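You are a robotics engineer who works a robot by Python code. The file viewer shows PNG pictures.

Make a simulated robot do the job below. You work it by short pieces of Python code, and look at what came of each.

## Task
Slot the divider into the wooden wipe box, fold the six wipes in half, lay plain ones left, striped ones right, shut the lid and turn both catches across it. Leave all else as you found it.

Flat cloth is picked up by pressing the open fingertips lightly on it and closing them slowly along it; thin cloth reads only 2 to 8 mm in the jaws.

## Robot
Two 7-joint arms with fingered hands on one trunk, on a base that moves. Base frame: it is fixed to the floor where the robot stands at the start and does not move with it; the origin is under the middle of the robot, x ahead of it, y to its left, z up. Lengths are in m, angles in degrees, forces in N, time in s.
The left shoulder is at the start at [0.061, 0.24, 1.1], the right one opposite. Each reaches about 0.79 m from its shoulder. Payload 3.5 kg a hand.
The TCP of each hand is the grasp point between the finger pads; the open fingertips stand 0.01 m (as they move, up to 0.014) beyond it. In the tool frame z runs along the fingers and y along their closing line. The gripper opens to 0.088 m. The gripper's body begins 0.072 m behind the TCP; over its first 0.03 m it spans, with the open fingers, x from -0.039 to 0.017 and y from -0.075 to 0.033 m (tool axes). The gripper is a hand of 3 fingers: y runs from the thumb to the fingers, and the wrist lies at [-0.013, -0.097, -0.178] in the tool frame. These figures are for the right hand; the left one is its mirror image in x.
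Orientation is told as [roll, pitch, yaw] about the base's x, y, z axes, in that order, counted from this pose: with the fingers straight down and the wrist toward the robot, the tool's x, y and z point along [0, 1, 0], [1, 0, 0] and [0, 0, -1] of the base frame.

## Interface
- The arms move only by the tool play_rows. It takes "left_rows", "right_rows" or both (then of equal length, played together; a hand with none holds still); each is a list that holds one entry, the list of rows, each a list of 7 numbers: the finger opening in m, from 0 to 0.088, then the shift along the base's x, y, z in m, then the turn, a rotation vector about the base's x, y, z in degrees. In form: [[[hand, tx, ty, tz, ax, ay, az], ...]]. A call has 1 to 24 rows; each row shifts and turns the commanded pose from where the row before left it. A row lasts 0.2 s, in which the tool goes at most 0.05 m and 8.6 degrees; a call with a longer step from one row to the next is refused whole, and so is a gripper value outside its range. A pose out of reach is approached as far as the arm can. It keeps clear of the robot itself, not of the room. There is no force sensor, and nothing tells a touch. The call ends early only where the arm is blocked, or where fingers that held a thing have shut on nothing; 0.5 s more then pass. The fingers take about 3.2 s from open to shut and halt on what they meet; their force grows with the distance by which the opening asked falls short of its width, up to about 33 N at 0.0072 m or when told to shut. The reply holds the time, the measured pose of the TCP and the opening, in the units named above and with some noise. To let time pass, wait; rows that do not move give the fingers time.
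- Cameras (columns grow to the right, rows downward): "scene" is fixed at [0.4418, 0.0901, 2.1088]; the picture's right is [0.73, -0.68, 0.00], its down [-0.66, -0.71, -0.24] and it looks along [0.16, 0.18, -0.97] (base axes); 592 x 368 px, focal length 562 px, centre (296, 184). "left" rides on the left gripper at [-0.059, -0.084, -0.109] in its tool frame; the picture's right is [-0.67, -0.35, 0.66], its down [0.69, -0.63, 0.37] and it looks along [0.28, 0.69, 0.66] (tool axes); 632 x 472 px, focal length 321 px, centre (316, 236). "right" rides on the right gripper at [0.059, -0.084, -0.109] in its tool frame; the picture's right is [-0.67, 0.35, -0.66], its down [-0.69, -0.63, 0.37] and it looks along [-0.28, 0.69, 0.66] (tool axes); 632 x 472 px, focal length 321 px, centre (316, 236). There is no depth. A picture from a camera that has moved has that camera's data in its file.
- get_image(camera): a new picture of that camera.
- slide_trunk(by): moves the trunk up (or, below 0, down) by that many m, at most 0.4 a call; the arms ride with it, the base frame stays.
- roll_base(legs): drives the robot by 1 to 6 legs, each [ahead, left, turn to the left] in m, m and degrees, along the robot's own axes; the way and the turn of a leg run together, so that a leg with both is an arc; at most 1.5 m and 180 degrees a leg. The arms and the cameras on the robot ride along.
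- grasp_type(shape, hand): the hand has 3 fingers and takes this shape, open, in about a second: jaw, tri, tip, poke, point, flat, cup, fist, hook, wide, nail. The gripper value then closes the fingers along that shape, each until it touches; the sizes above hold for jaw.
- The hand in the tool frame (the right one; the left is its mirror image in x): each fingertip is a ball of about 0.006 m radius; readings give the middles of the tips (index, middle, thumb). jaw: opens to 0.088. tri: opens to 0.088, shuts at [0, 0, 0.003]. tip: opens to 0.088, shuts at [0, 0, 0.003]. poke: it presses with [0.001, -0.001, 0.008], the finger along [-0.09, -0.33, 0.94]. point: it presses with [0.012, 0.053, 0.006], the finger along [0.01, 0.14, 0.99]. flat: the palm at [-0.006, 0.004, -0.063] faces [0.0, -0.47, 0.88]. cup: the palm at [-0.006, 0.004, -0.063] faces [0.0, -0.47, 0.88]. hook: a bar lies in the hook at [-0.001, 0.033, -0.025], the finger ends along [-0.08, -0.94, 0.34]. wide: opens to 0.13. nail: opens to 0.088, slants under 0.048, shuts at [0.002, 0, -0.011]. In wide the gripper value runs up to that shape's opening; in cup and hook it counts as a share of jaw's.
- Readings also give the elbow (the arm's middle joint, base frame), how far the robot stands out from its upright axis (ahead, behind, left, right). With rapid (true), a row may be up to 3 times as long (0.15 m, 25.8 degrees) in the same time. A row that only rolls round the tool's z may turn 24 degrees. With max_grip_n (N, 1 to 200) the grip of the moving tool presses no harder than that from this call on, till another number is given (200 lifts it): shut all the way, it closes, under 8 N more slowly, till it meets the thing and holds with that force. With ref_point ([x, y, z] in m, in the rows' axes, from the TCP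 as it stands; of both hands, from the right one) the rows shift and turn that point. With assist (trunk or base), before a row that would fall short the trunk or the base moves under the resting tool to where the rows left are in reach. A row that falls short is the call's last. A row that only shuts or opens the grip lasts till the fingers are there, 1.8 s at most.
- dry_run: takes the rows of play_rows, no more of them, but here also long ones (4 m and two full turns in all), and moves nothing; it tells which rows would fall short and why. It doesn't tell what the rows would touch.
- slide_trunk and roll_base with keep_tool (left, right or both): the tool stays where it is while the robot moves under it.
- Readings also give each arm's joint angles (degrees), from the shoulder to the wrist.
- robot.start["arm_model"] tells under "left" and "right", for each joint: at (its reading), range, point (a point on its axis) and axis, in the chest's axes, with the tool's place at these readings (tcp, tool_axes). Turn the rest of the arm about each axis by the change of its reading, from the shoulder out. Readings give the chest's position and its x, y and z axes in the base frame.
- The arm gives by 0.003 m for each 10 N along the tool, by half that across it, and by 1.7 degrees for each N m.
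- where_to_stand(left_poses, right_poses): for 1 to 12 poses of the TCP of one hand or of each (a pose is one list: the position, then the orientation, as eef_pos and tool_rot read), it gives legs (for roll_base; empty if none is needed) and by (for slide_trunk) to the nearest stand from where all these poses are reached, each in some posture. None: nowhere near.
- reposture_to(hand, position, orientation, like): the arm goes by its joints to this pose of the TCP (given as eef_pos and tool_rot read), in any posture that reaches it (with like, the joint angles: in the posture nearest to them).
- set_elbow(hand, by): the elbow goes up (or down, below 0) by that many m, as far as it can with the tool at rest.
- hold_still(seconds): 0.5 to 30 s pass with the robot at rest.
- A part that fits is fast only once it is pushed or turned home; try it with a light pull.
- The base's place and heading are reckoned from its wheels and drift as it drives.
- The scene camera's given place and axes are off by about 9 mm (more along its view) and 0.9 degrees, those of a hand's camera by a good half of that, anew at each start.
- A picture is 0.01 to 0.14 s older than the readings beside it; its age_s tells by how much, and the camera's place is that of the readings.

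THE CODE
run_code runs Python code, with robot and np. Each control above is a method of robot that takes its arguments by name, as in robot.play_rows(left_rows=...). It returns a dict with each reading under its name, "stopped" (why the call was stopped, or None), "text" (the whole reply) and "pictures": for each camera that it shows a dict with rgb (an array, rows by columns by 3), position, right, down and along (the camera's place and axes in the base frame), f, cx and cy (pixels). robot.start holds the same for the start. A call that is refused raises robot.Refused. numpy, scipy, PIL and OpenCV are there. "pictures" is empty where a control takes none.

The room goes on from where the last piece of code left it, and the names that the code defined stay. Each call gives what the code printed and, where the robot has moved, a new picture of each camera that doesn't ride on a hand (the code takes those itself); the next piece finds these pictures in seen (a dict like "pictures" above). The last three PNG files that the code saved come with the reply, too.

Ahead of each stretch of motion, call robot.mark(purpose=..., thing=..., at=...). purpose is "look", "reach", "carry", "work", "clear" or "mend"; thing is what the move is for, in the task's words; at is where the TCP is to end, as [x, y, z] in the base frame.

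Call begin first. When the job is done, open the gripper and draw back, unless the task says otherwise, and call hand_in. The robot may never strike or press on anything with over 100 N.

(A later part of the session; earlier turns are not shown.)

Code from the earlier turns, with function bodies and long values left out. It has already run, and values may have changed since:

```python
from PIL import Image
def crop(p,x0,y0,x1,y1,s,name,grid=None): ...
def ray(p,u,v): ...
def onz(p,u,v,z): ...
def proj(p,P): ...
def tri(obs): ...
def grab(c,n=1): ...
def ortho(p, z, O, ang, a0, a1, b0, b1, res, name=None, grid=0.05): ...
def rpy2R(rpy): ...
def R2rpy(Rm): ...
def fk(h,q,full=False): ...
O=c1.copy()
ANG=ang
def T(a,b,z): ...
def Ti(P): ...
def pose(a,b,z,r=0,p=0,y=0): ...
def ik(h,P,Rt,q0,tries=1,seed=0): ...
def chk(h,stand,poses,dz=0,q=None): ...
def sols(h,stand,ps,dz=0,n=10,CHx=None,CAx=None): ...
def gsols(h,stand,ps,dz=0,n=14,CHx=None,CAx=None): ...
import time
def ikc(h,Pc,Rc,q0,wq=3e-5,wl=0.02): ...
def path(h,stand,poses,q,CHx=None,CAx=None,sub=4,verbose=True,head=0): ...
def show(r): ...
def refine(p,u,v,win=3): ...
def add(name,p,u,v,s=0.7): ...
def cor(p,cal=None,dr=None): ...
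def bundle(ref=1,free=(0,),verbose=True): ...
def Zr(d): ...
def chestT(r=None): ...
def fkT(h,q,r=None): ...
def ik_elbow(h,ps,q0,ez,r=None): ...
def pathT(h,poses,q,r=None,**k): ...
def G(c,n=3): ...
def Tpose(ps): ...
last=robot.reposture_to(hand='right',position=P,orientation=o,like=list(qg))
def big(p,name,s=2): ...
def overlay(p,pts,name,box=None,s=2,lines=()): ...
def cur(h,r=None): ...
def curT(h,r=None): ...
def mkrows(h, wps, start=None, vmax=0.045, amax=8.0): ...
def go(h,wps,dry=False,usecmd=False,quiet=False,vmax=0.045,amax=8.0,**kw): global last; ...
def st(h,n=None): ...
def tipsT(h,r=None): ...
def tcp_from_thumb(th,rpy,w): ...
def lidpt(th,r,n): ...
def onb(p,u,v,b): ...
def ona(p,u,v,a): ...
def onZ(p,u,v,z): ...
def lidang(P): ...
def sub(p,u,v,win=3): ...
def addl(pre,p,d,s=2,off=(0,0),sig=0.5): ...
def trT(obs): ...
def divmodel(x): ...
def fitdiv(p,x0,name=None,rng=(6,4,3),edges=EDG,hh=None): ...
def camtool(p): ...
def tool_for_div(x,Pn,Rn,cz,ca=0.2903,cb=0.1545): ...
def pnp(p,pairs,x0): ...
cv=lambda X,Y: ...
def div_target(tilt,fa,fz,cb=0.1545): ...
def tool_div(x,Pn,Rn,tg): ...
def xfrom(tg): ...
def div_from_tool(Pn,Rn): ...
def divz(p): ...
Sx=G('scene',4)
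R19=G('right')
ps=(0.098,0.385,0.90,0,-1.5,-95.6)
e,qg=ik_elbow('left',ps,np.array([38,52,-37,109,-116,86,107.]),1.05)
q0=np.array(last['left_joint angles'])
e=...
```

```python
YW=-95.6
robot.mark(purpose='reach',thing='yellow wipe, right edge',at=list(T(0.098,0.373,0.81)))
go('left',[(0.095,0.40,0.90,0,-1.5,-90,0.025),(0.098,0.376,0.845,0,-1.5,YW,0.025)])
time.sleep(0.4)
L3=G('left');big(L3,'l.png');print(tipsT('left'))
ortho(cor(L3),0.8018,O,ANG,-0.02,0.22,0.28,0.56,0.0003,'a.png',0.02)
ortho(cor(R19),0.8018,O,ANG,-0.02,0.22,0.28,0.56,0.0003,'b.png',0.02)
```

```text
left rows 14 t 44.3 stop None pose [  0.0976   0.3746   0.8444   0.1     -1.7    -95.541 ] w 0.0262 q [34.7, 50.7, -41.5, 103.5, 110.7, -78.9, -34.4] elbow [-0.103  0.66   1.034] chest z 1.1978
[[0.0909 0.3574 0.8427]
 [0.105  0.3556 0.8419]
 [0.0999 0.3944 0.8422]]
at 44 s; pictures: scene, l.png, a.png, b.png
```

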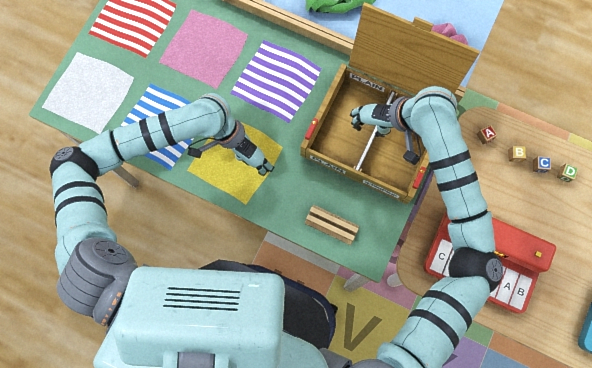

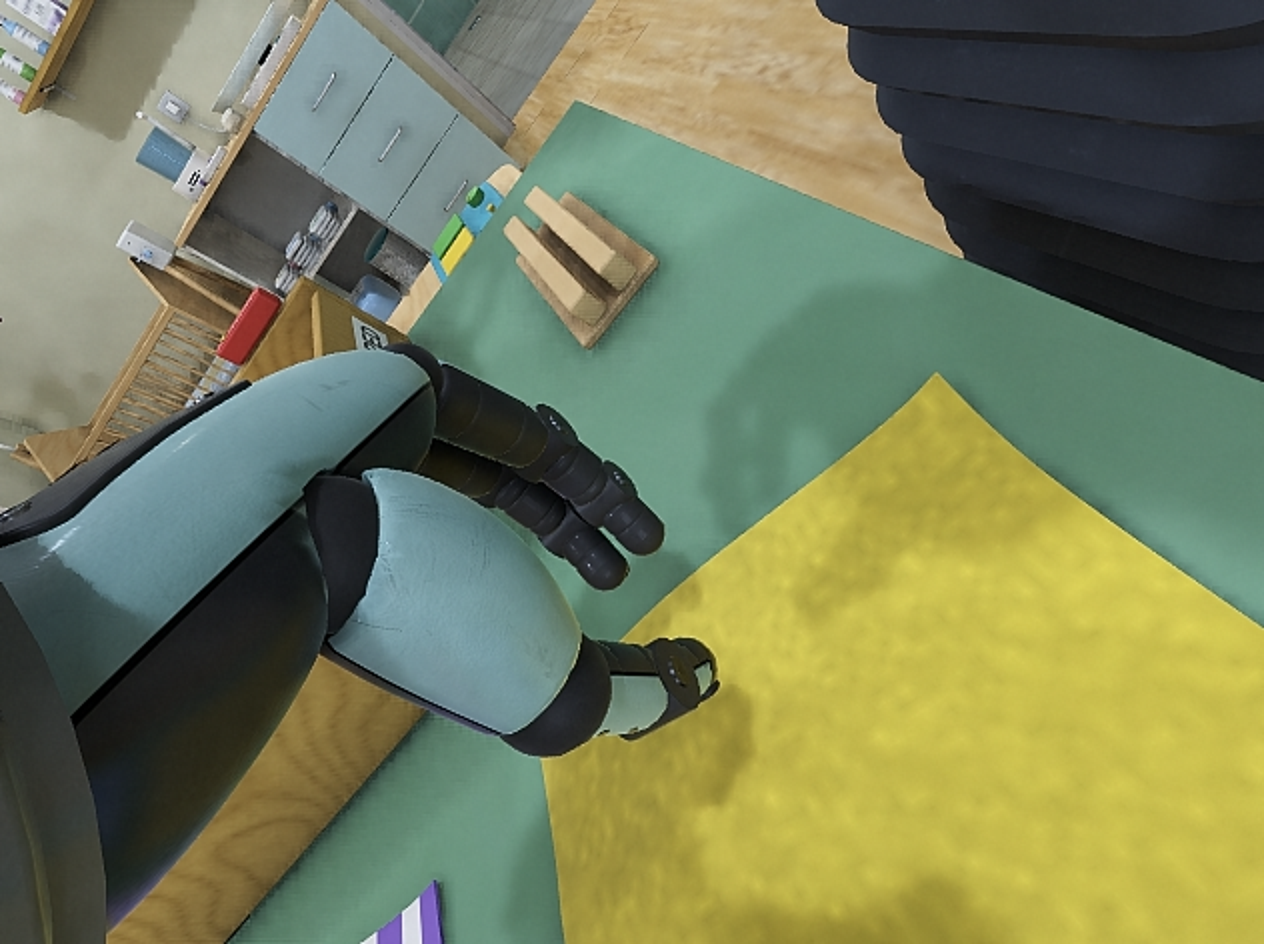

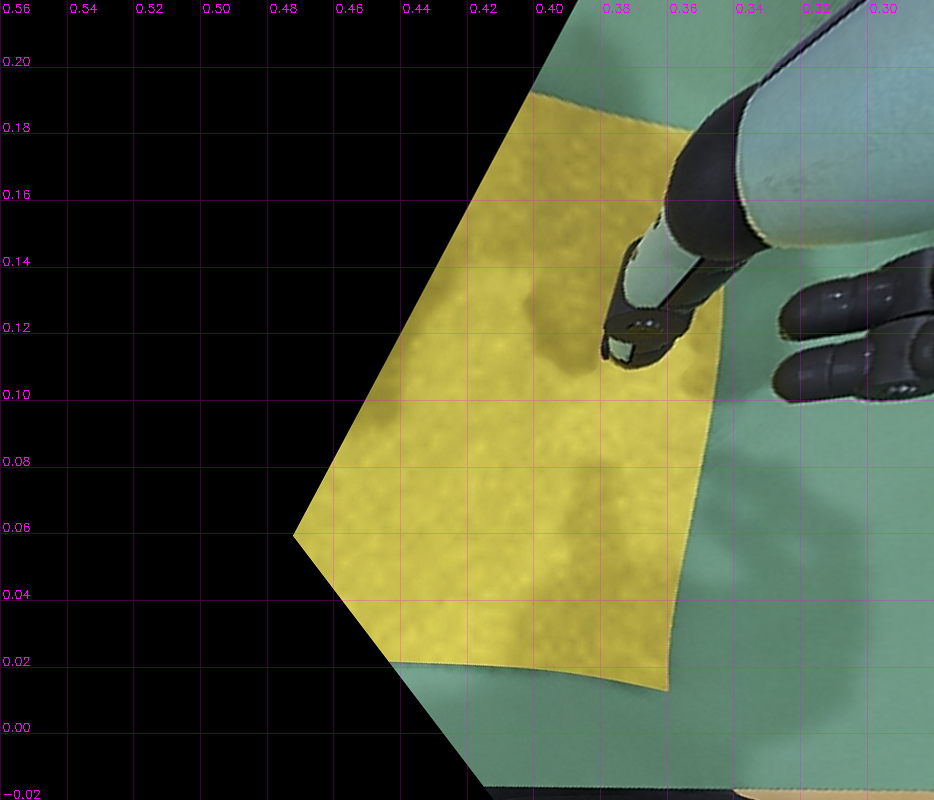

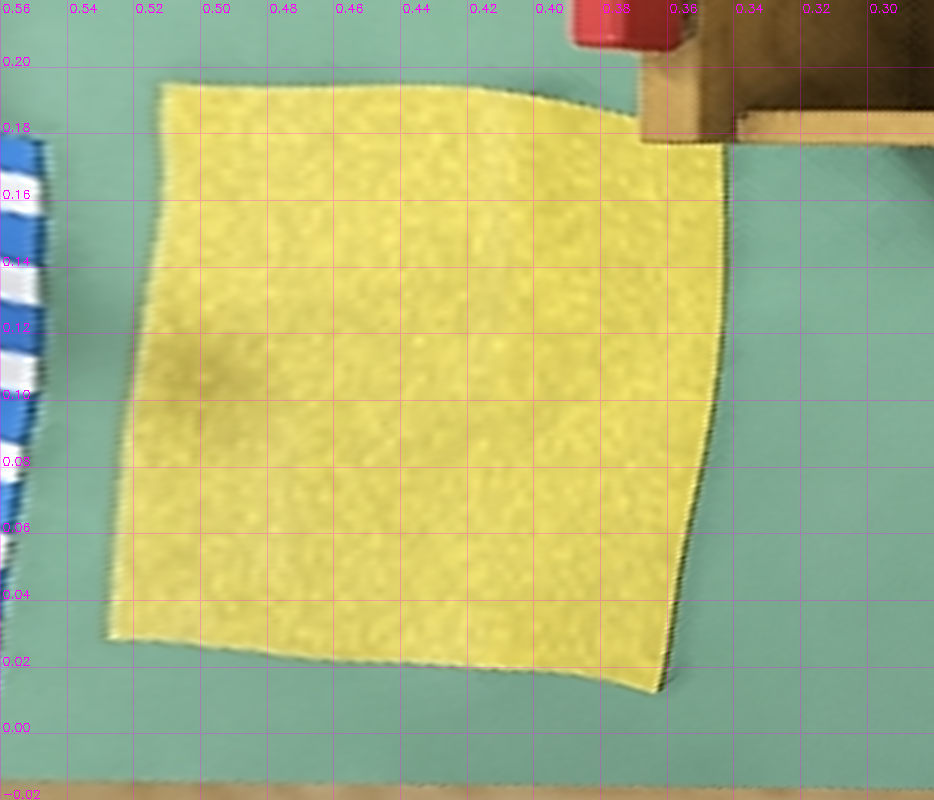

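```python
go('left',[(0.099,0.3705,0.820,0,-1.5,YW,0.025),(0.099,0.3705,0.8085,0,-1.5,YW,0.025,2)])
time.sleep(0.3)
L4=G('left');print(camtool(L4)[0],tipsT('left'))
crop(L4,230,200,460,420,4,'a.png')
```

```text
left rows 3 t 45.2 stop None pose [  0.0988   0.3702   0.8104  -0.1     -1.3    -95.441 ] w 0.0265 q [33.4, 47.0, -43.0, 98.6, 107.5, -77.4, -38.2] elbow [-0.104  0.648  1.018] chest z 1.1979
[0.0991 0.3705 0.8105] [[0.0922 0.3531 0.8086]
 [0.1063 0.3513 0.8077]
 [0.1011 0.3901 0.8083]]
at 45 s; pictures: scene, a.png
```

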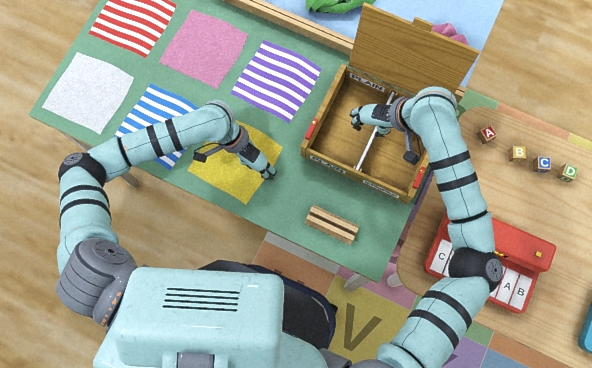

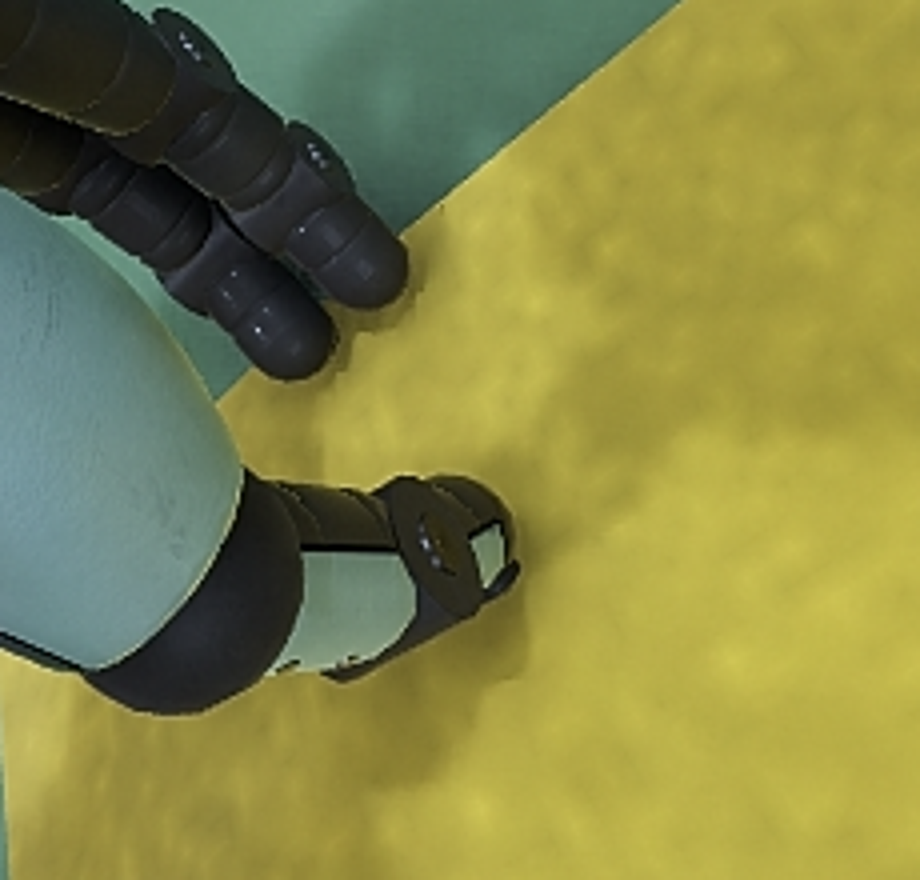

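```python
go('left',[(0.099,0.3705,0.8085,0,-1.5,YW,0.0,1)],usecmd=True)
time.sleep(0.3)
L5=G('left');print(last['left_fingertips']);big(L5,'a.png')
R20=G('right');crop(R20,90,10,330,230,4,'b.png')
```

```text
left rows 1 t 48.3 stop None pose [  0.0982   0.3702   0.8107  -0.1     -1.3    -95.441 ] w 0.0 q [33.3, 47.2, -43.0, 98.9, 107.4, -77.3, -38.0] elbow [-0.105  0.649  1.018] chest z 1.1978
[[-0.0033, -0.0022, 0.0023], [0.0096, -0.0019, 0.0011], [0.0012, -0.0012, -0.0017]]
at 48 s; pictures: scene, a.png, b.png
```

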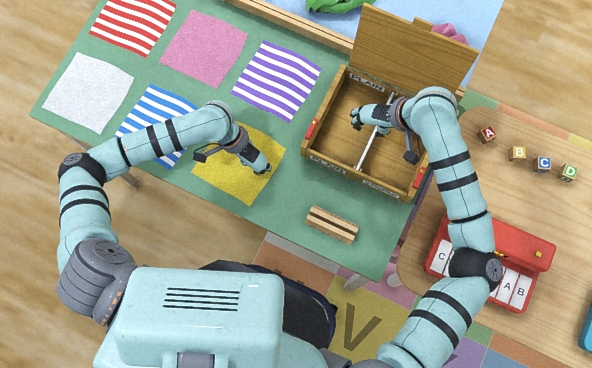

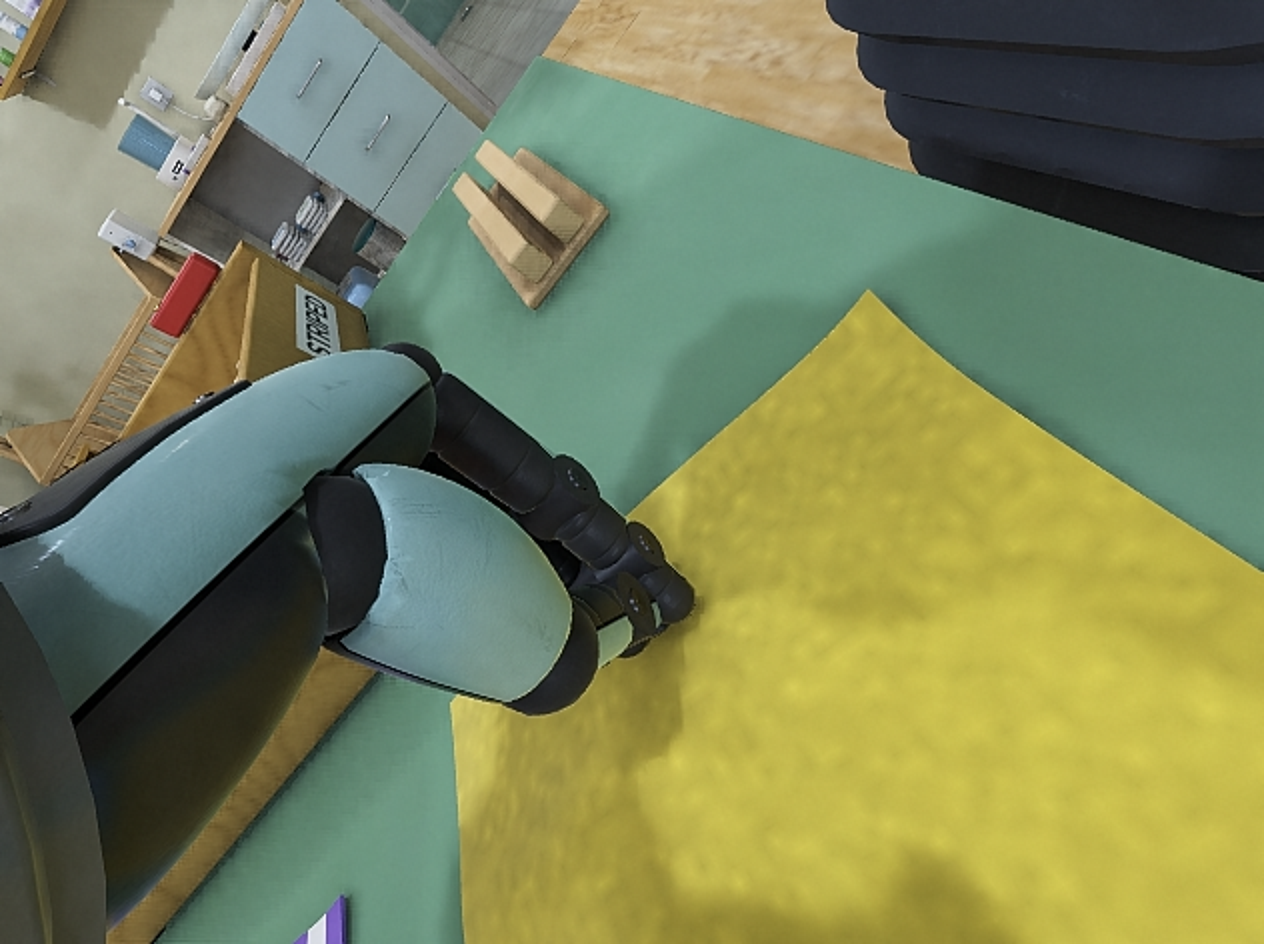

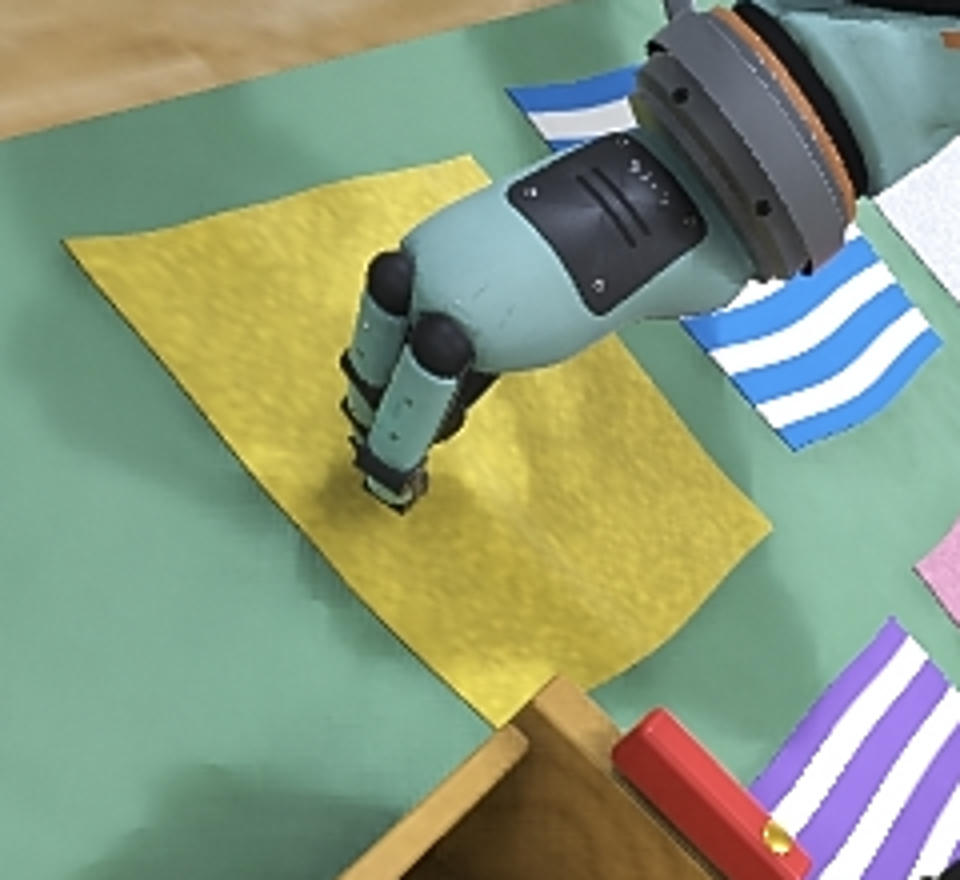

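```python
robot.mark(purpose='work',thing='fold the yellow wipe',at=list(T(0.11,0.50,0.825)))
go('left',[(0.099,0.372,0.818,0,-1.5,YW,0.0,1),(0.0995,0.378,0.836,0,-1.5,YW,0.0,2)],usecmd=True)
time.sleep(0.3)
L6=G('left');print(last['left_fingertips']);big(L6,'a.png')
R21=G('right');crop(R21,90,10,330,230,4,'b.png')
```

```text
left rows 3 t 49.4 stop None pose [  0.0989   0.3783   0.8379  -0.1     -1.3    -95.441 ] w 0.0 q [34.1, 49.9, -41.0, 102.2, 110.4, -79.8, -35.0] elbow [-0.103  0.659  1.03 ] chest z 1.1978
[[-0.0042, -0.0083, -0.0003], [0.0074, 0.0038, 0.004], [0.0038, 0.0002, -0.0032]]
at 49 s; pictures: scene, a.png, b.png
```

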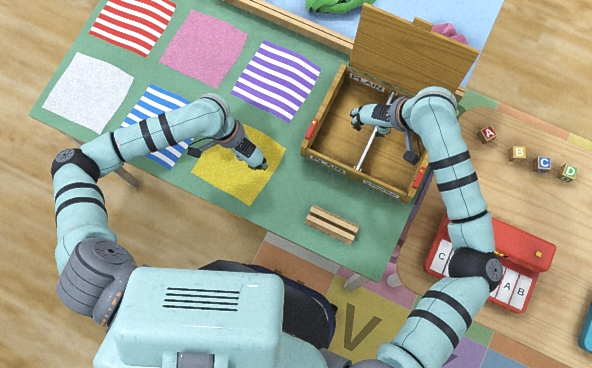

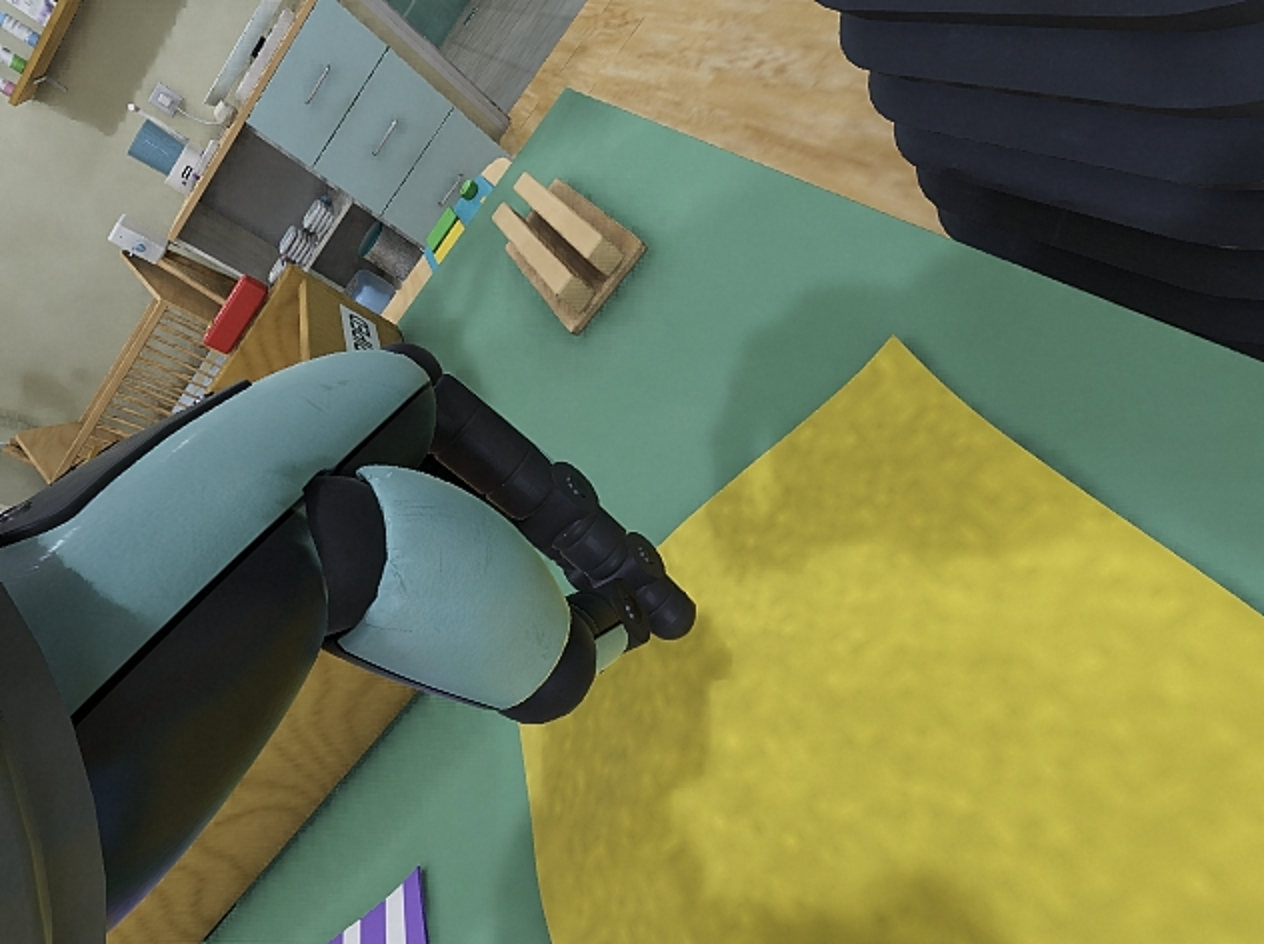

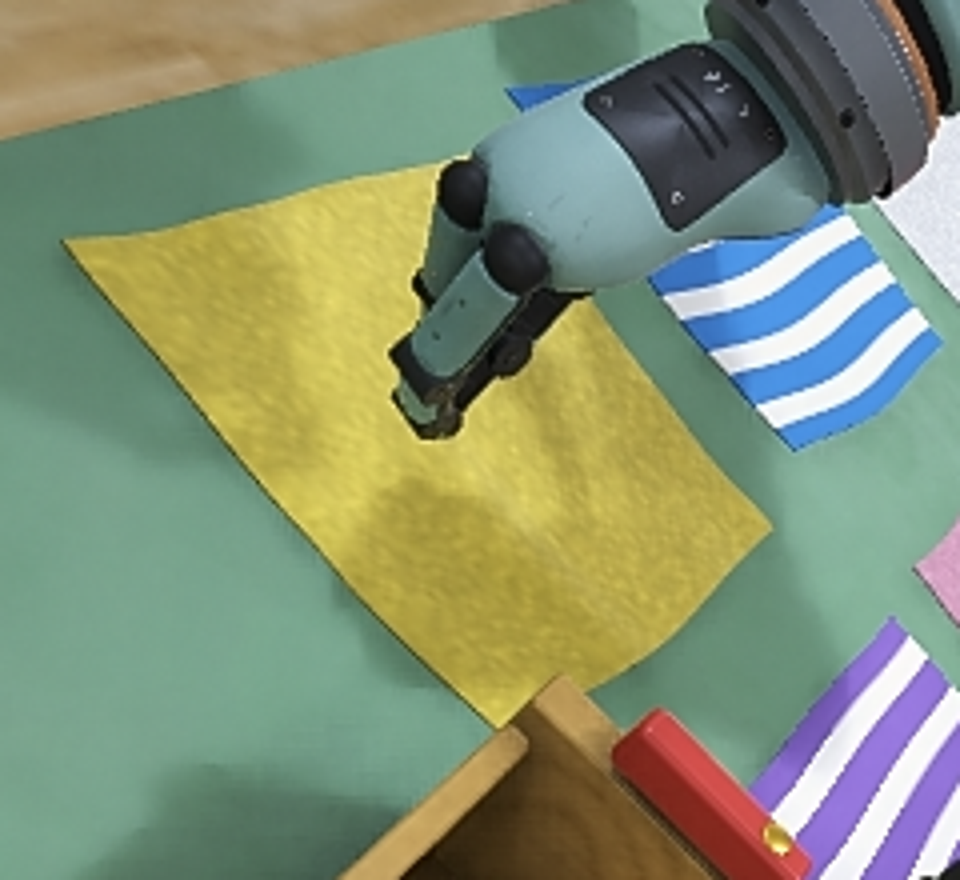

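```python
robot.mark(purpose='mend',thing='yellow wipe, right edge',at=list(T(0.099,0.383,0.81)))
o=(0,-1.2,YW)
go('left',[(0.1,0.383,0.828,*o,0.06,8),(0.1,0.383,0.8092,*o,0.06,3)],usecmd=True)
time.sleep(0.3)
def montage(ims,name,cols=3):
    h,w=ims[0].shape[:2];rows=(len(ims)+cols-1)//cols
    M=np.zeros((rows*h,cols*w,3),np.uint8)
    for i,im in enumerate(ims): M[i//cols*h:i//cols*h+h,i%cols*w:i%cols*w+w]=im
    Image.fromarray(M).save(name)
def cr(p,box,s): return np.array(Image.fromarray(p['rgb'][box[1]:box[3],box[0]:box[2]]).resize((int((box[2]-box[0])*s),int((box[3]-box[1])*s)),Image.BICUBIC))
A=[cr(G('left',1),(200,120,560,472),1.7)];B=[cr(G('right',1),(90,30,310,200),2.8)];print(tipsT('left'))
for w in (0.05,0.04):
    go('left',[(0.1,0.383,0.8092,*o,w,1)],usecmd=True);time.sleep(0.15)
    print(tipsT('left'));A.append(cr(G('left',1),(200,120,560,472),1.7));B.append(cr(G('right',1),(90,30,310,200),2.8))
montage(A,'a.png');montage(B,'b.png')
```

```text
left rows 11 t 52.0 stop None pose [  0.0988   0.3828   0.8107  -0.1     -1.4    -95.441 ] w 0.0602 q [32.1, 48.0, -41.3, 98.5, 108.9, -78.5, -39.6] elbow [-0.11   0.653  1.019] chest z 1.1978
[[0.0911 0.3473 0.8087]
 [0.1038 0.3454 0.8082]
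 [0.1028 0.4196 0.8072]]
left rows 1 t 53.1 stop None pose [  0.0988   0.3829   0.8109  -0.1     -1.3    -95.441 ] w 0.047 q [32.1, 48.1, -41.3, 98.6, 108.8, -78.5, -39.5] elbow [-0.11   0.653  1.019] chest z 1.1978
[[0.0903 0.3534 0.8088]
 [0.1047 0.3532 0.8085]
 [0.1017 0.4123 0.8084]]
left rows 1 t 54.5 stop None pose [  0.0987   0.383    0.8109  -0.1     -1.3    -95.441 ] w 0.0389 q [32.1, 48.1, -41.3, 98.6, 108.8, -78.5, -39.5] elbow [-0.11   0.653  1.019] chest z 1.1978
[[0.0914 0.3585 0.8086]
 [0.1058 0.3574 0.8084]
 [0.1007 0.4075 0.8084]]
at 54 s; pictures: scene, a.png, b.png
```

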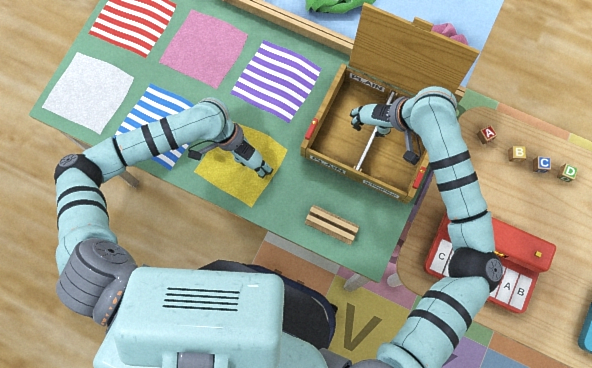

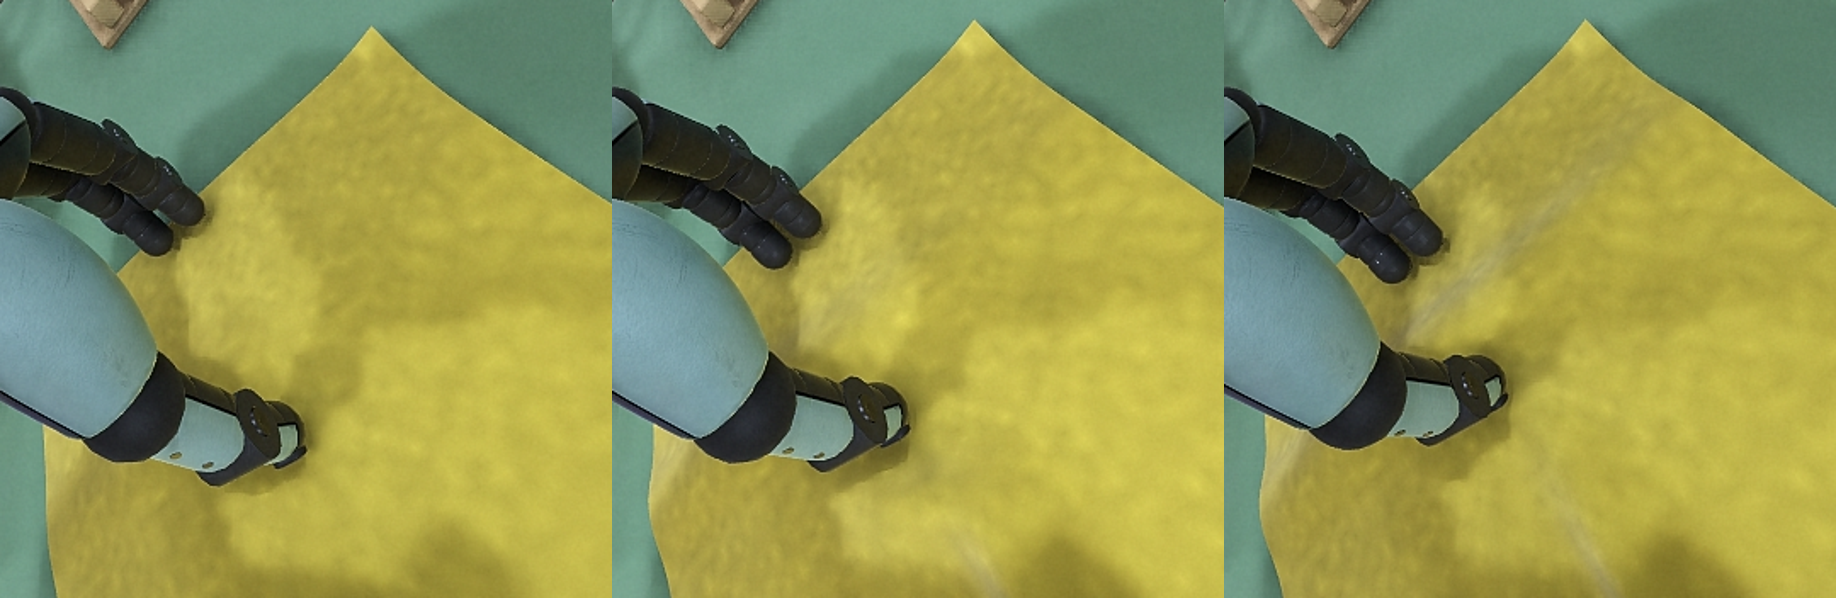

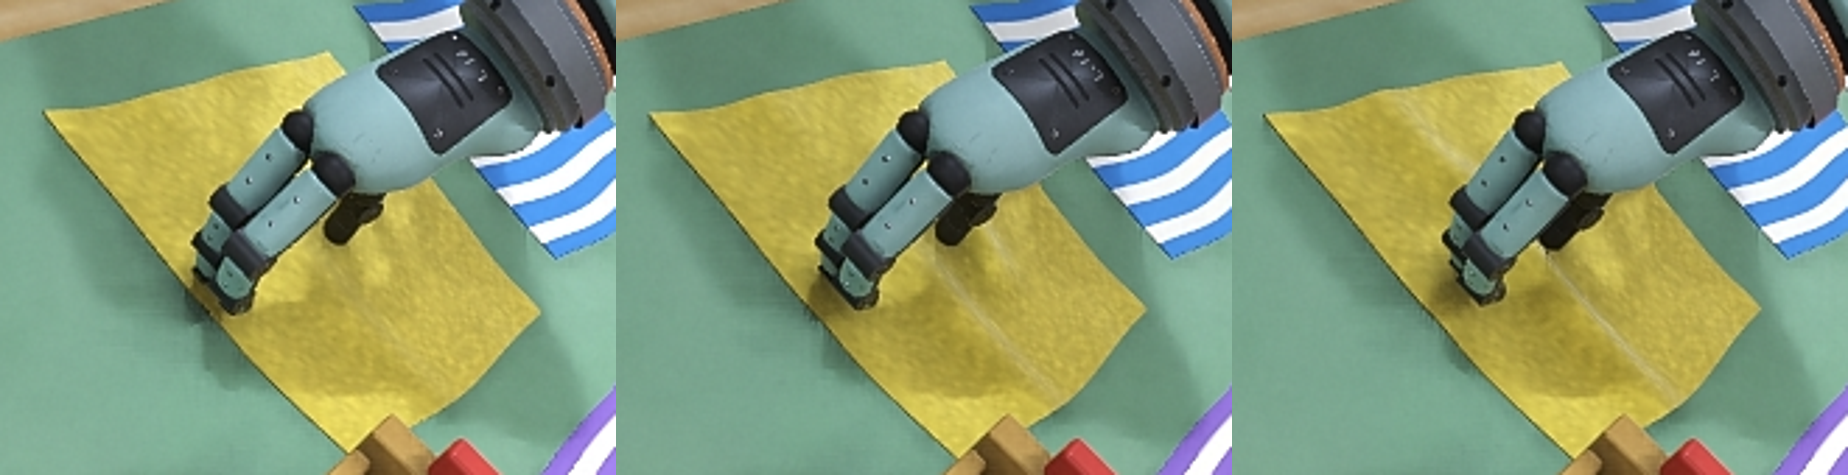

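```python
A=[];B=[]
for w in (0.028,0.016,0.0):
    go('left',[(0.1,0.383,0.8092,*o,w,1)],usecmd=True);time.sleep(0.15)
    print(tipsT('left'));A.append(cr(G('left',1),(200,120,560,472),1.7));B.append(cr(G('right',1),(90,30,310,200),2.8))
montage(A,'a.png');montage(B,'b.png')
```

```text
left rows 1 t 55.8 stop None pose [  0.0987   0.3828   0.8109  -0.1     -1.3    -95.441 ] w 0.0248 q [32.1, 48.1, -41.3, 98.6, 108.8, -78.5, -39.5] elbow [-0.111  0.653  1.019] chest z 1.1978
[[0.0923 0.3648 0.8082]
 [0.1059 0.3613 0.8088]
 [0.1004 0.4017 0.8088]]
left rows 1 t 56.9 stop None pose [  0.0987   0.383    0.8107  -0.1     -1.3    -95.441 ] w 0.0095 q [32.1, 48.1, -41.3, 98.5, 108.8, -78.5, -39.5] elbow [-0.111  0.653  1.019] chest z 1.1978
[[0.0931 0.3762 0.8086]
 [0.1073 0.3757 0.8099]
 [0.0989 0.3814 0.8131]]
left rows 1 t 59.1 stop None pose [  0.0987   0.383    0.8107  -0.1     -1.3    -95.441 ] w 0.0 q [32.1, 48.1, -41.3, 98.6, 108.8, -78.5, -39.5] elbow [-0.111  0.653  1.019] chest z 1.1978
[[0.0934 0.3847 0.8088]
 [0.1077 0.3853 0.8076]
 [0.0988 0.3781 0.8092]]
at 59 s; pictures: scene, a.png, b.png
```

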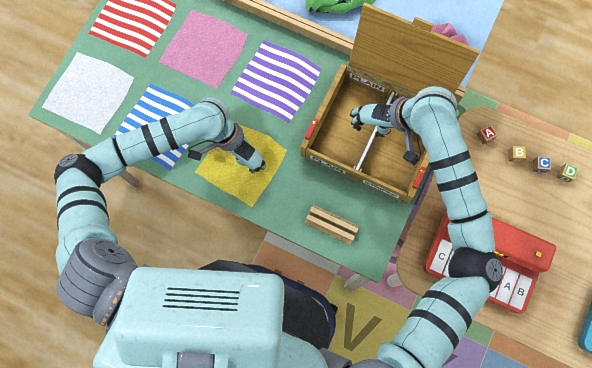

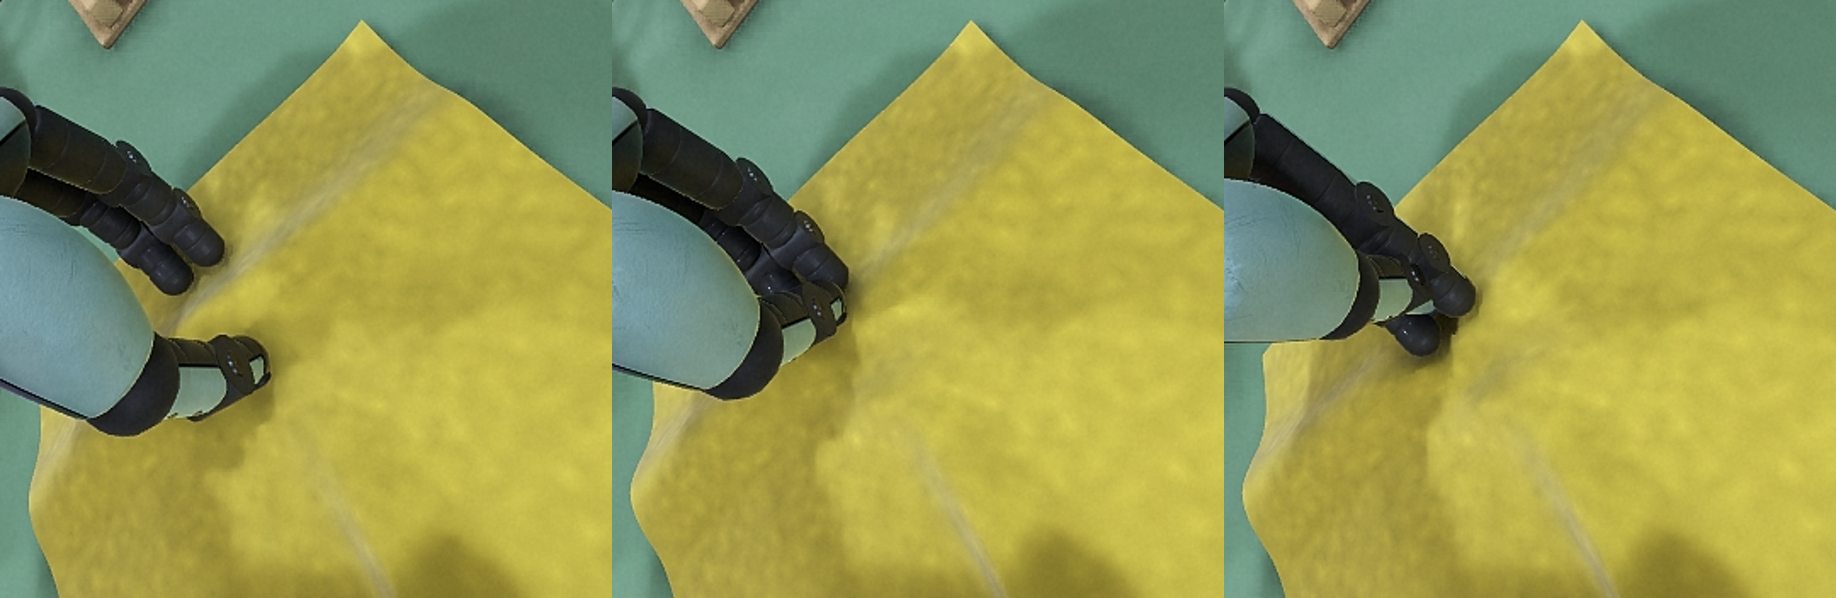

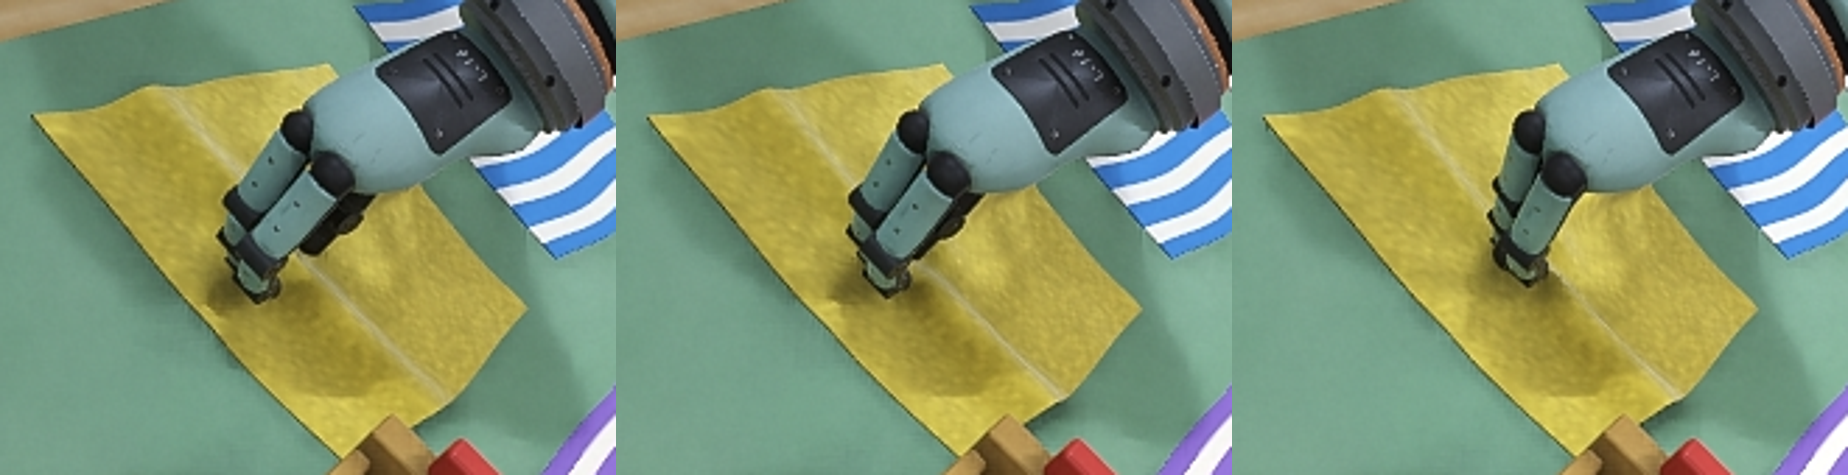

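```python
o=(0,-0.5,YW)
go('left',[(0.1,0.384,0.825,0,-1.2,YW,0.0,1),(0.103,0.421,0.83,*o,0.088,15)],usecmd=True)
time.sleep(0.5)
L7=G('left');big(L7,'l.png');R22=G('right');crop(R22,90,10,330,230,4,'b.png')
ortho(cor(R22),0.8018,O,ANG,-0.02,0.22,0.28,0.56,0.0003,'a.png',0.02);print(last['left_fingertips'])
```

```text
left rows 16 t 65.0 stop None pose [  0.1023   0.4217   0.831    0.      -0.6    -95.441 ] w 0.0829 q [31.7, 53.8, -38.8, 99.6, 114.6, -80.8, -41.7] elbow [-0.118  0.675  1.04 ] chest z 1.1978
[[-0.0043, 0.0501, 0.002], [0.0099, 0.0496, 0.0035], [-0.0007, -0.05, 0.001]]
at 65 s; pictures: scene, l.png, b.png, a.png
```

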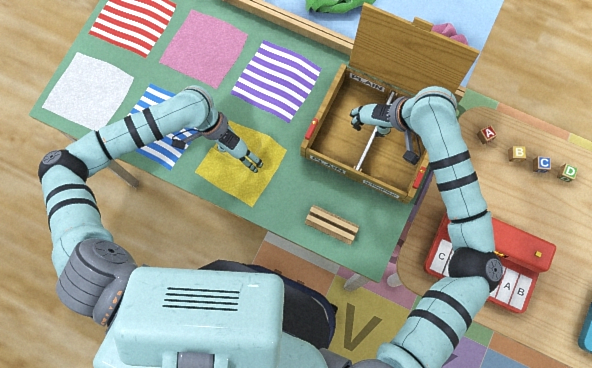

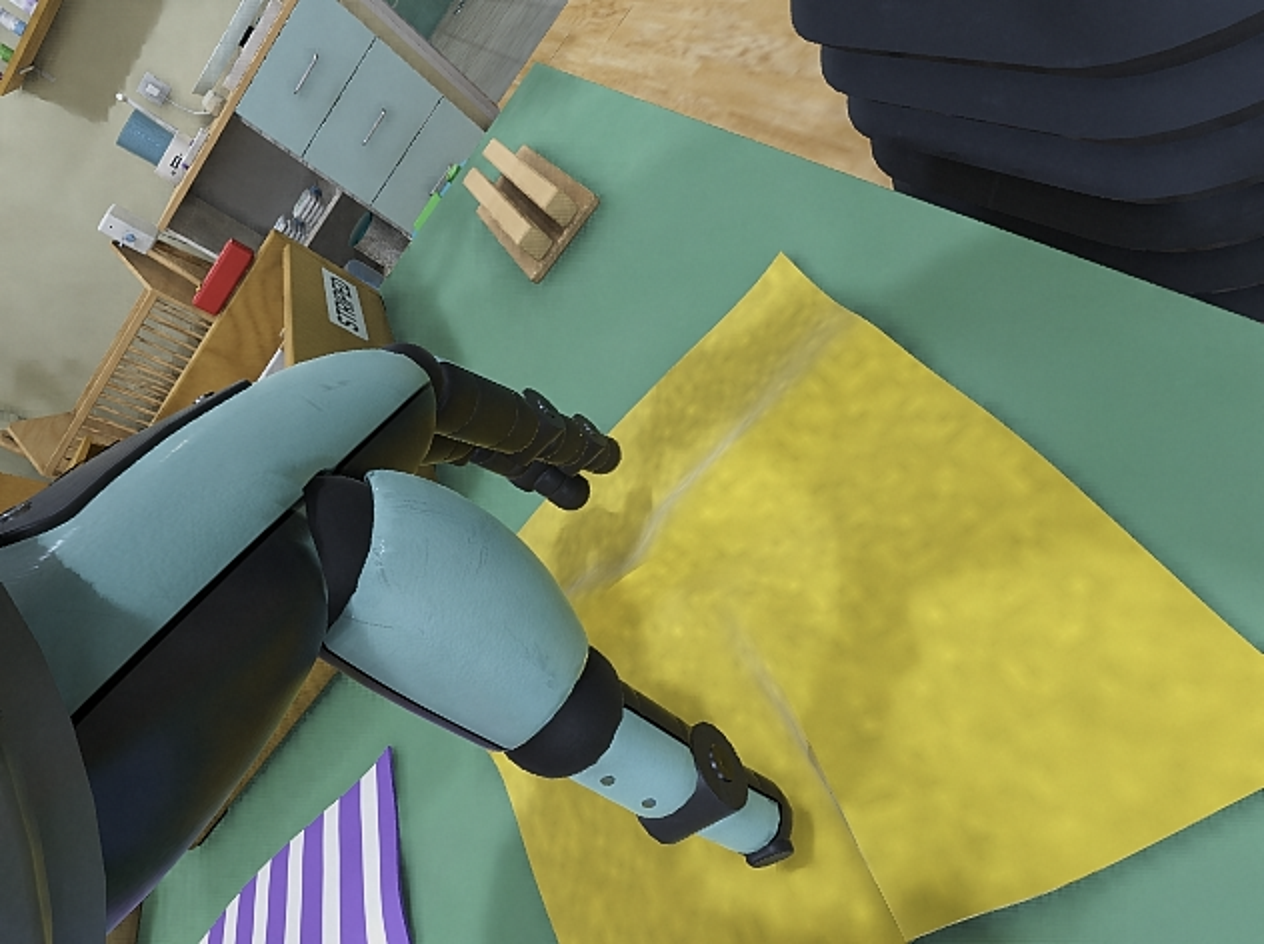

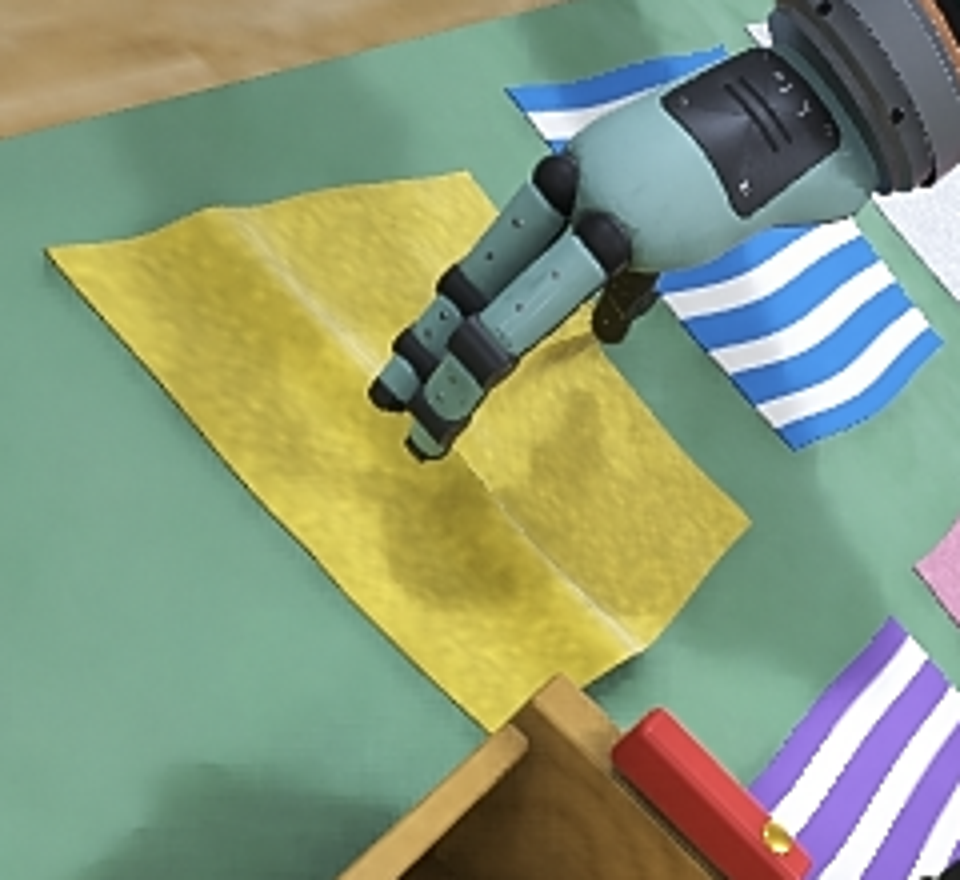

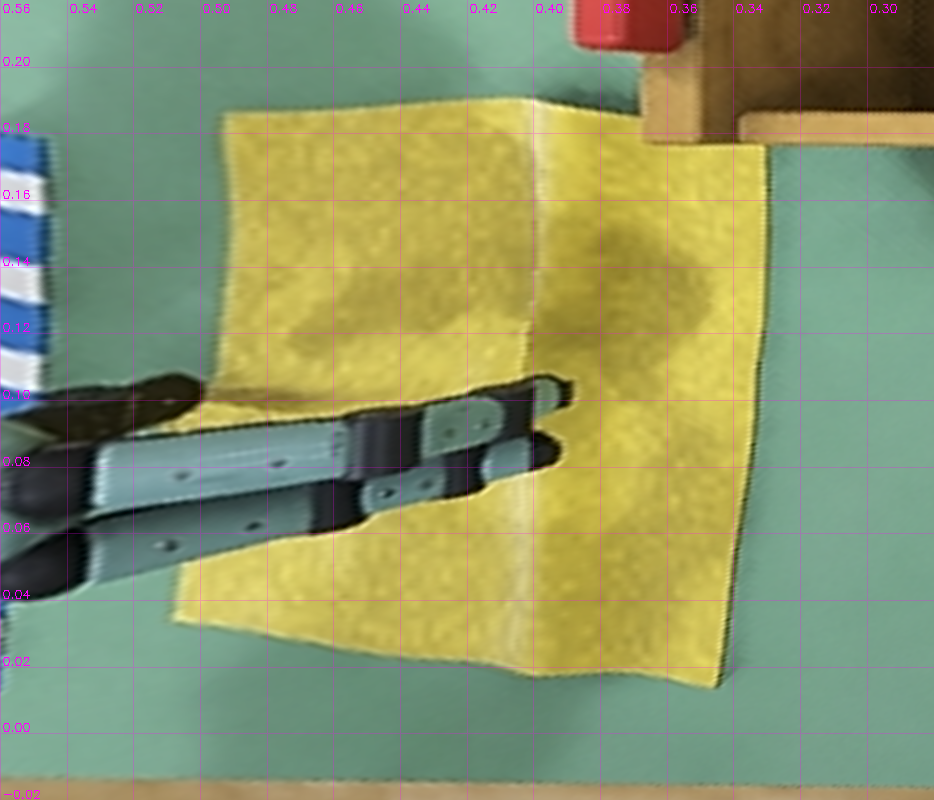

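```python
def lp(p=None):
    p=p or G('left',3);P,Rt=camtool(p);print('   cam pose',P,R2rpy(Rt).round(2));return p
o=(0,0,YW)
robot.mark(purpose='reach',thing='yellow wipe, middle line',at=list(T(0.098,0.412,0.81)))
lp(L7)
go('left',[(0.098,0.412,0.818,*o,0.088,1),(0.098,0.412,0.808,*o,0.088,3)],usecmd=True)
time.sleep(0.3)
p=lp();print(tipsT('left'),last['left_fingertips'])
A=[cr(p,(200,80,632,472),1.4)];B=[cr(G('right',1),(90,30,310,200),2.8)]
for w in (0.076,0.064):
    go('left',[(0.098,0.412,0.808,*o,w,1)],usecmd=True);time.sleep(0.15)
    p=lp();print(tipsT('left'));A.append(cr(p,(200,80,632,472),1.4));B.append(cr(G('right',1),(90,30,310,200),2.8))
montage(A,'a.png');montage(B,'b.png')
```

```text
cam pose [0.1025 0.4222 0.8309] [ -0.09  -0.66 -95.47]
left rows 4 t 66.0 stop None pose [  0.0974   0.4125   0.8101   0.1     -0.1    -95.441 ] w 0.0829 q [30.6, 51.4, -40.1, 98.6, 110.8, -79.1, -42.3] elbow [-0.12   0.667  1.028] chest z 1.1979
   cam pose [0.0976 0.413  0.81  ] [  0.02  -0.11 -95.47]
[[0.0884 0.3631 0.8082]
 [0.1026 0.3622 0.8067]
 [0.1015 0.4624 0.809 ]] [[-0.0043, 0.0501, 0.002], [0.0099, 0.0496, 0.0035], [-0.0007, -0.05, 0.001]]
left rows 1 t 67.1 stop None pose [  0.0976   0.4119   0.8113   0.2     -0.1    -95.441 ] w 0.0513 q [30.7, 51.5, -40.1, 98.6, 110.9, -79.1, -42.3] elbow [-0.119  0.667  1.028] chest z 1.1979
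   cam pose [0.0979 0.4121 0.8104] [  0.02  -0.15 -95.47]
[[0.0909 0.3804 0.8072]
 [0.1044 0.3734 0.8071]
 [0.0999 0.4358 0.8087]]
left rows 1 t 68.9 stop None pose [  0.0977   0.4128   0.81     0.2     -0.1    -95.441 ] w 0.064 q [30.6, 51.4, -40.0, 98.6, 110.8, -79.0, -42.4] elbow [-0.12   0.667  1.028] chest z 1.1978
   cam pose [0.0979 0.4133 0.8099] [  0.06  -0.14 -95.44]
[[0.0892 0.3747 0.8077]
 [0.1029 0.3736 0.807 ]
 [0.1014 0.4521 0.8068]]
at 69 s; pictures: scene, a.png, b.png
```

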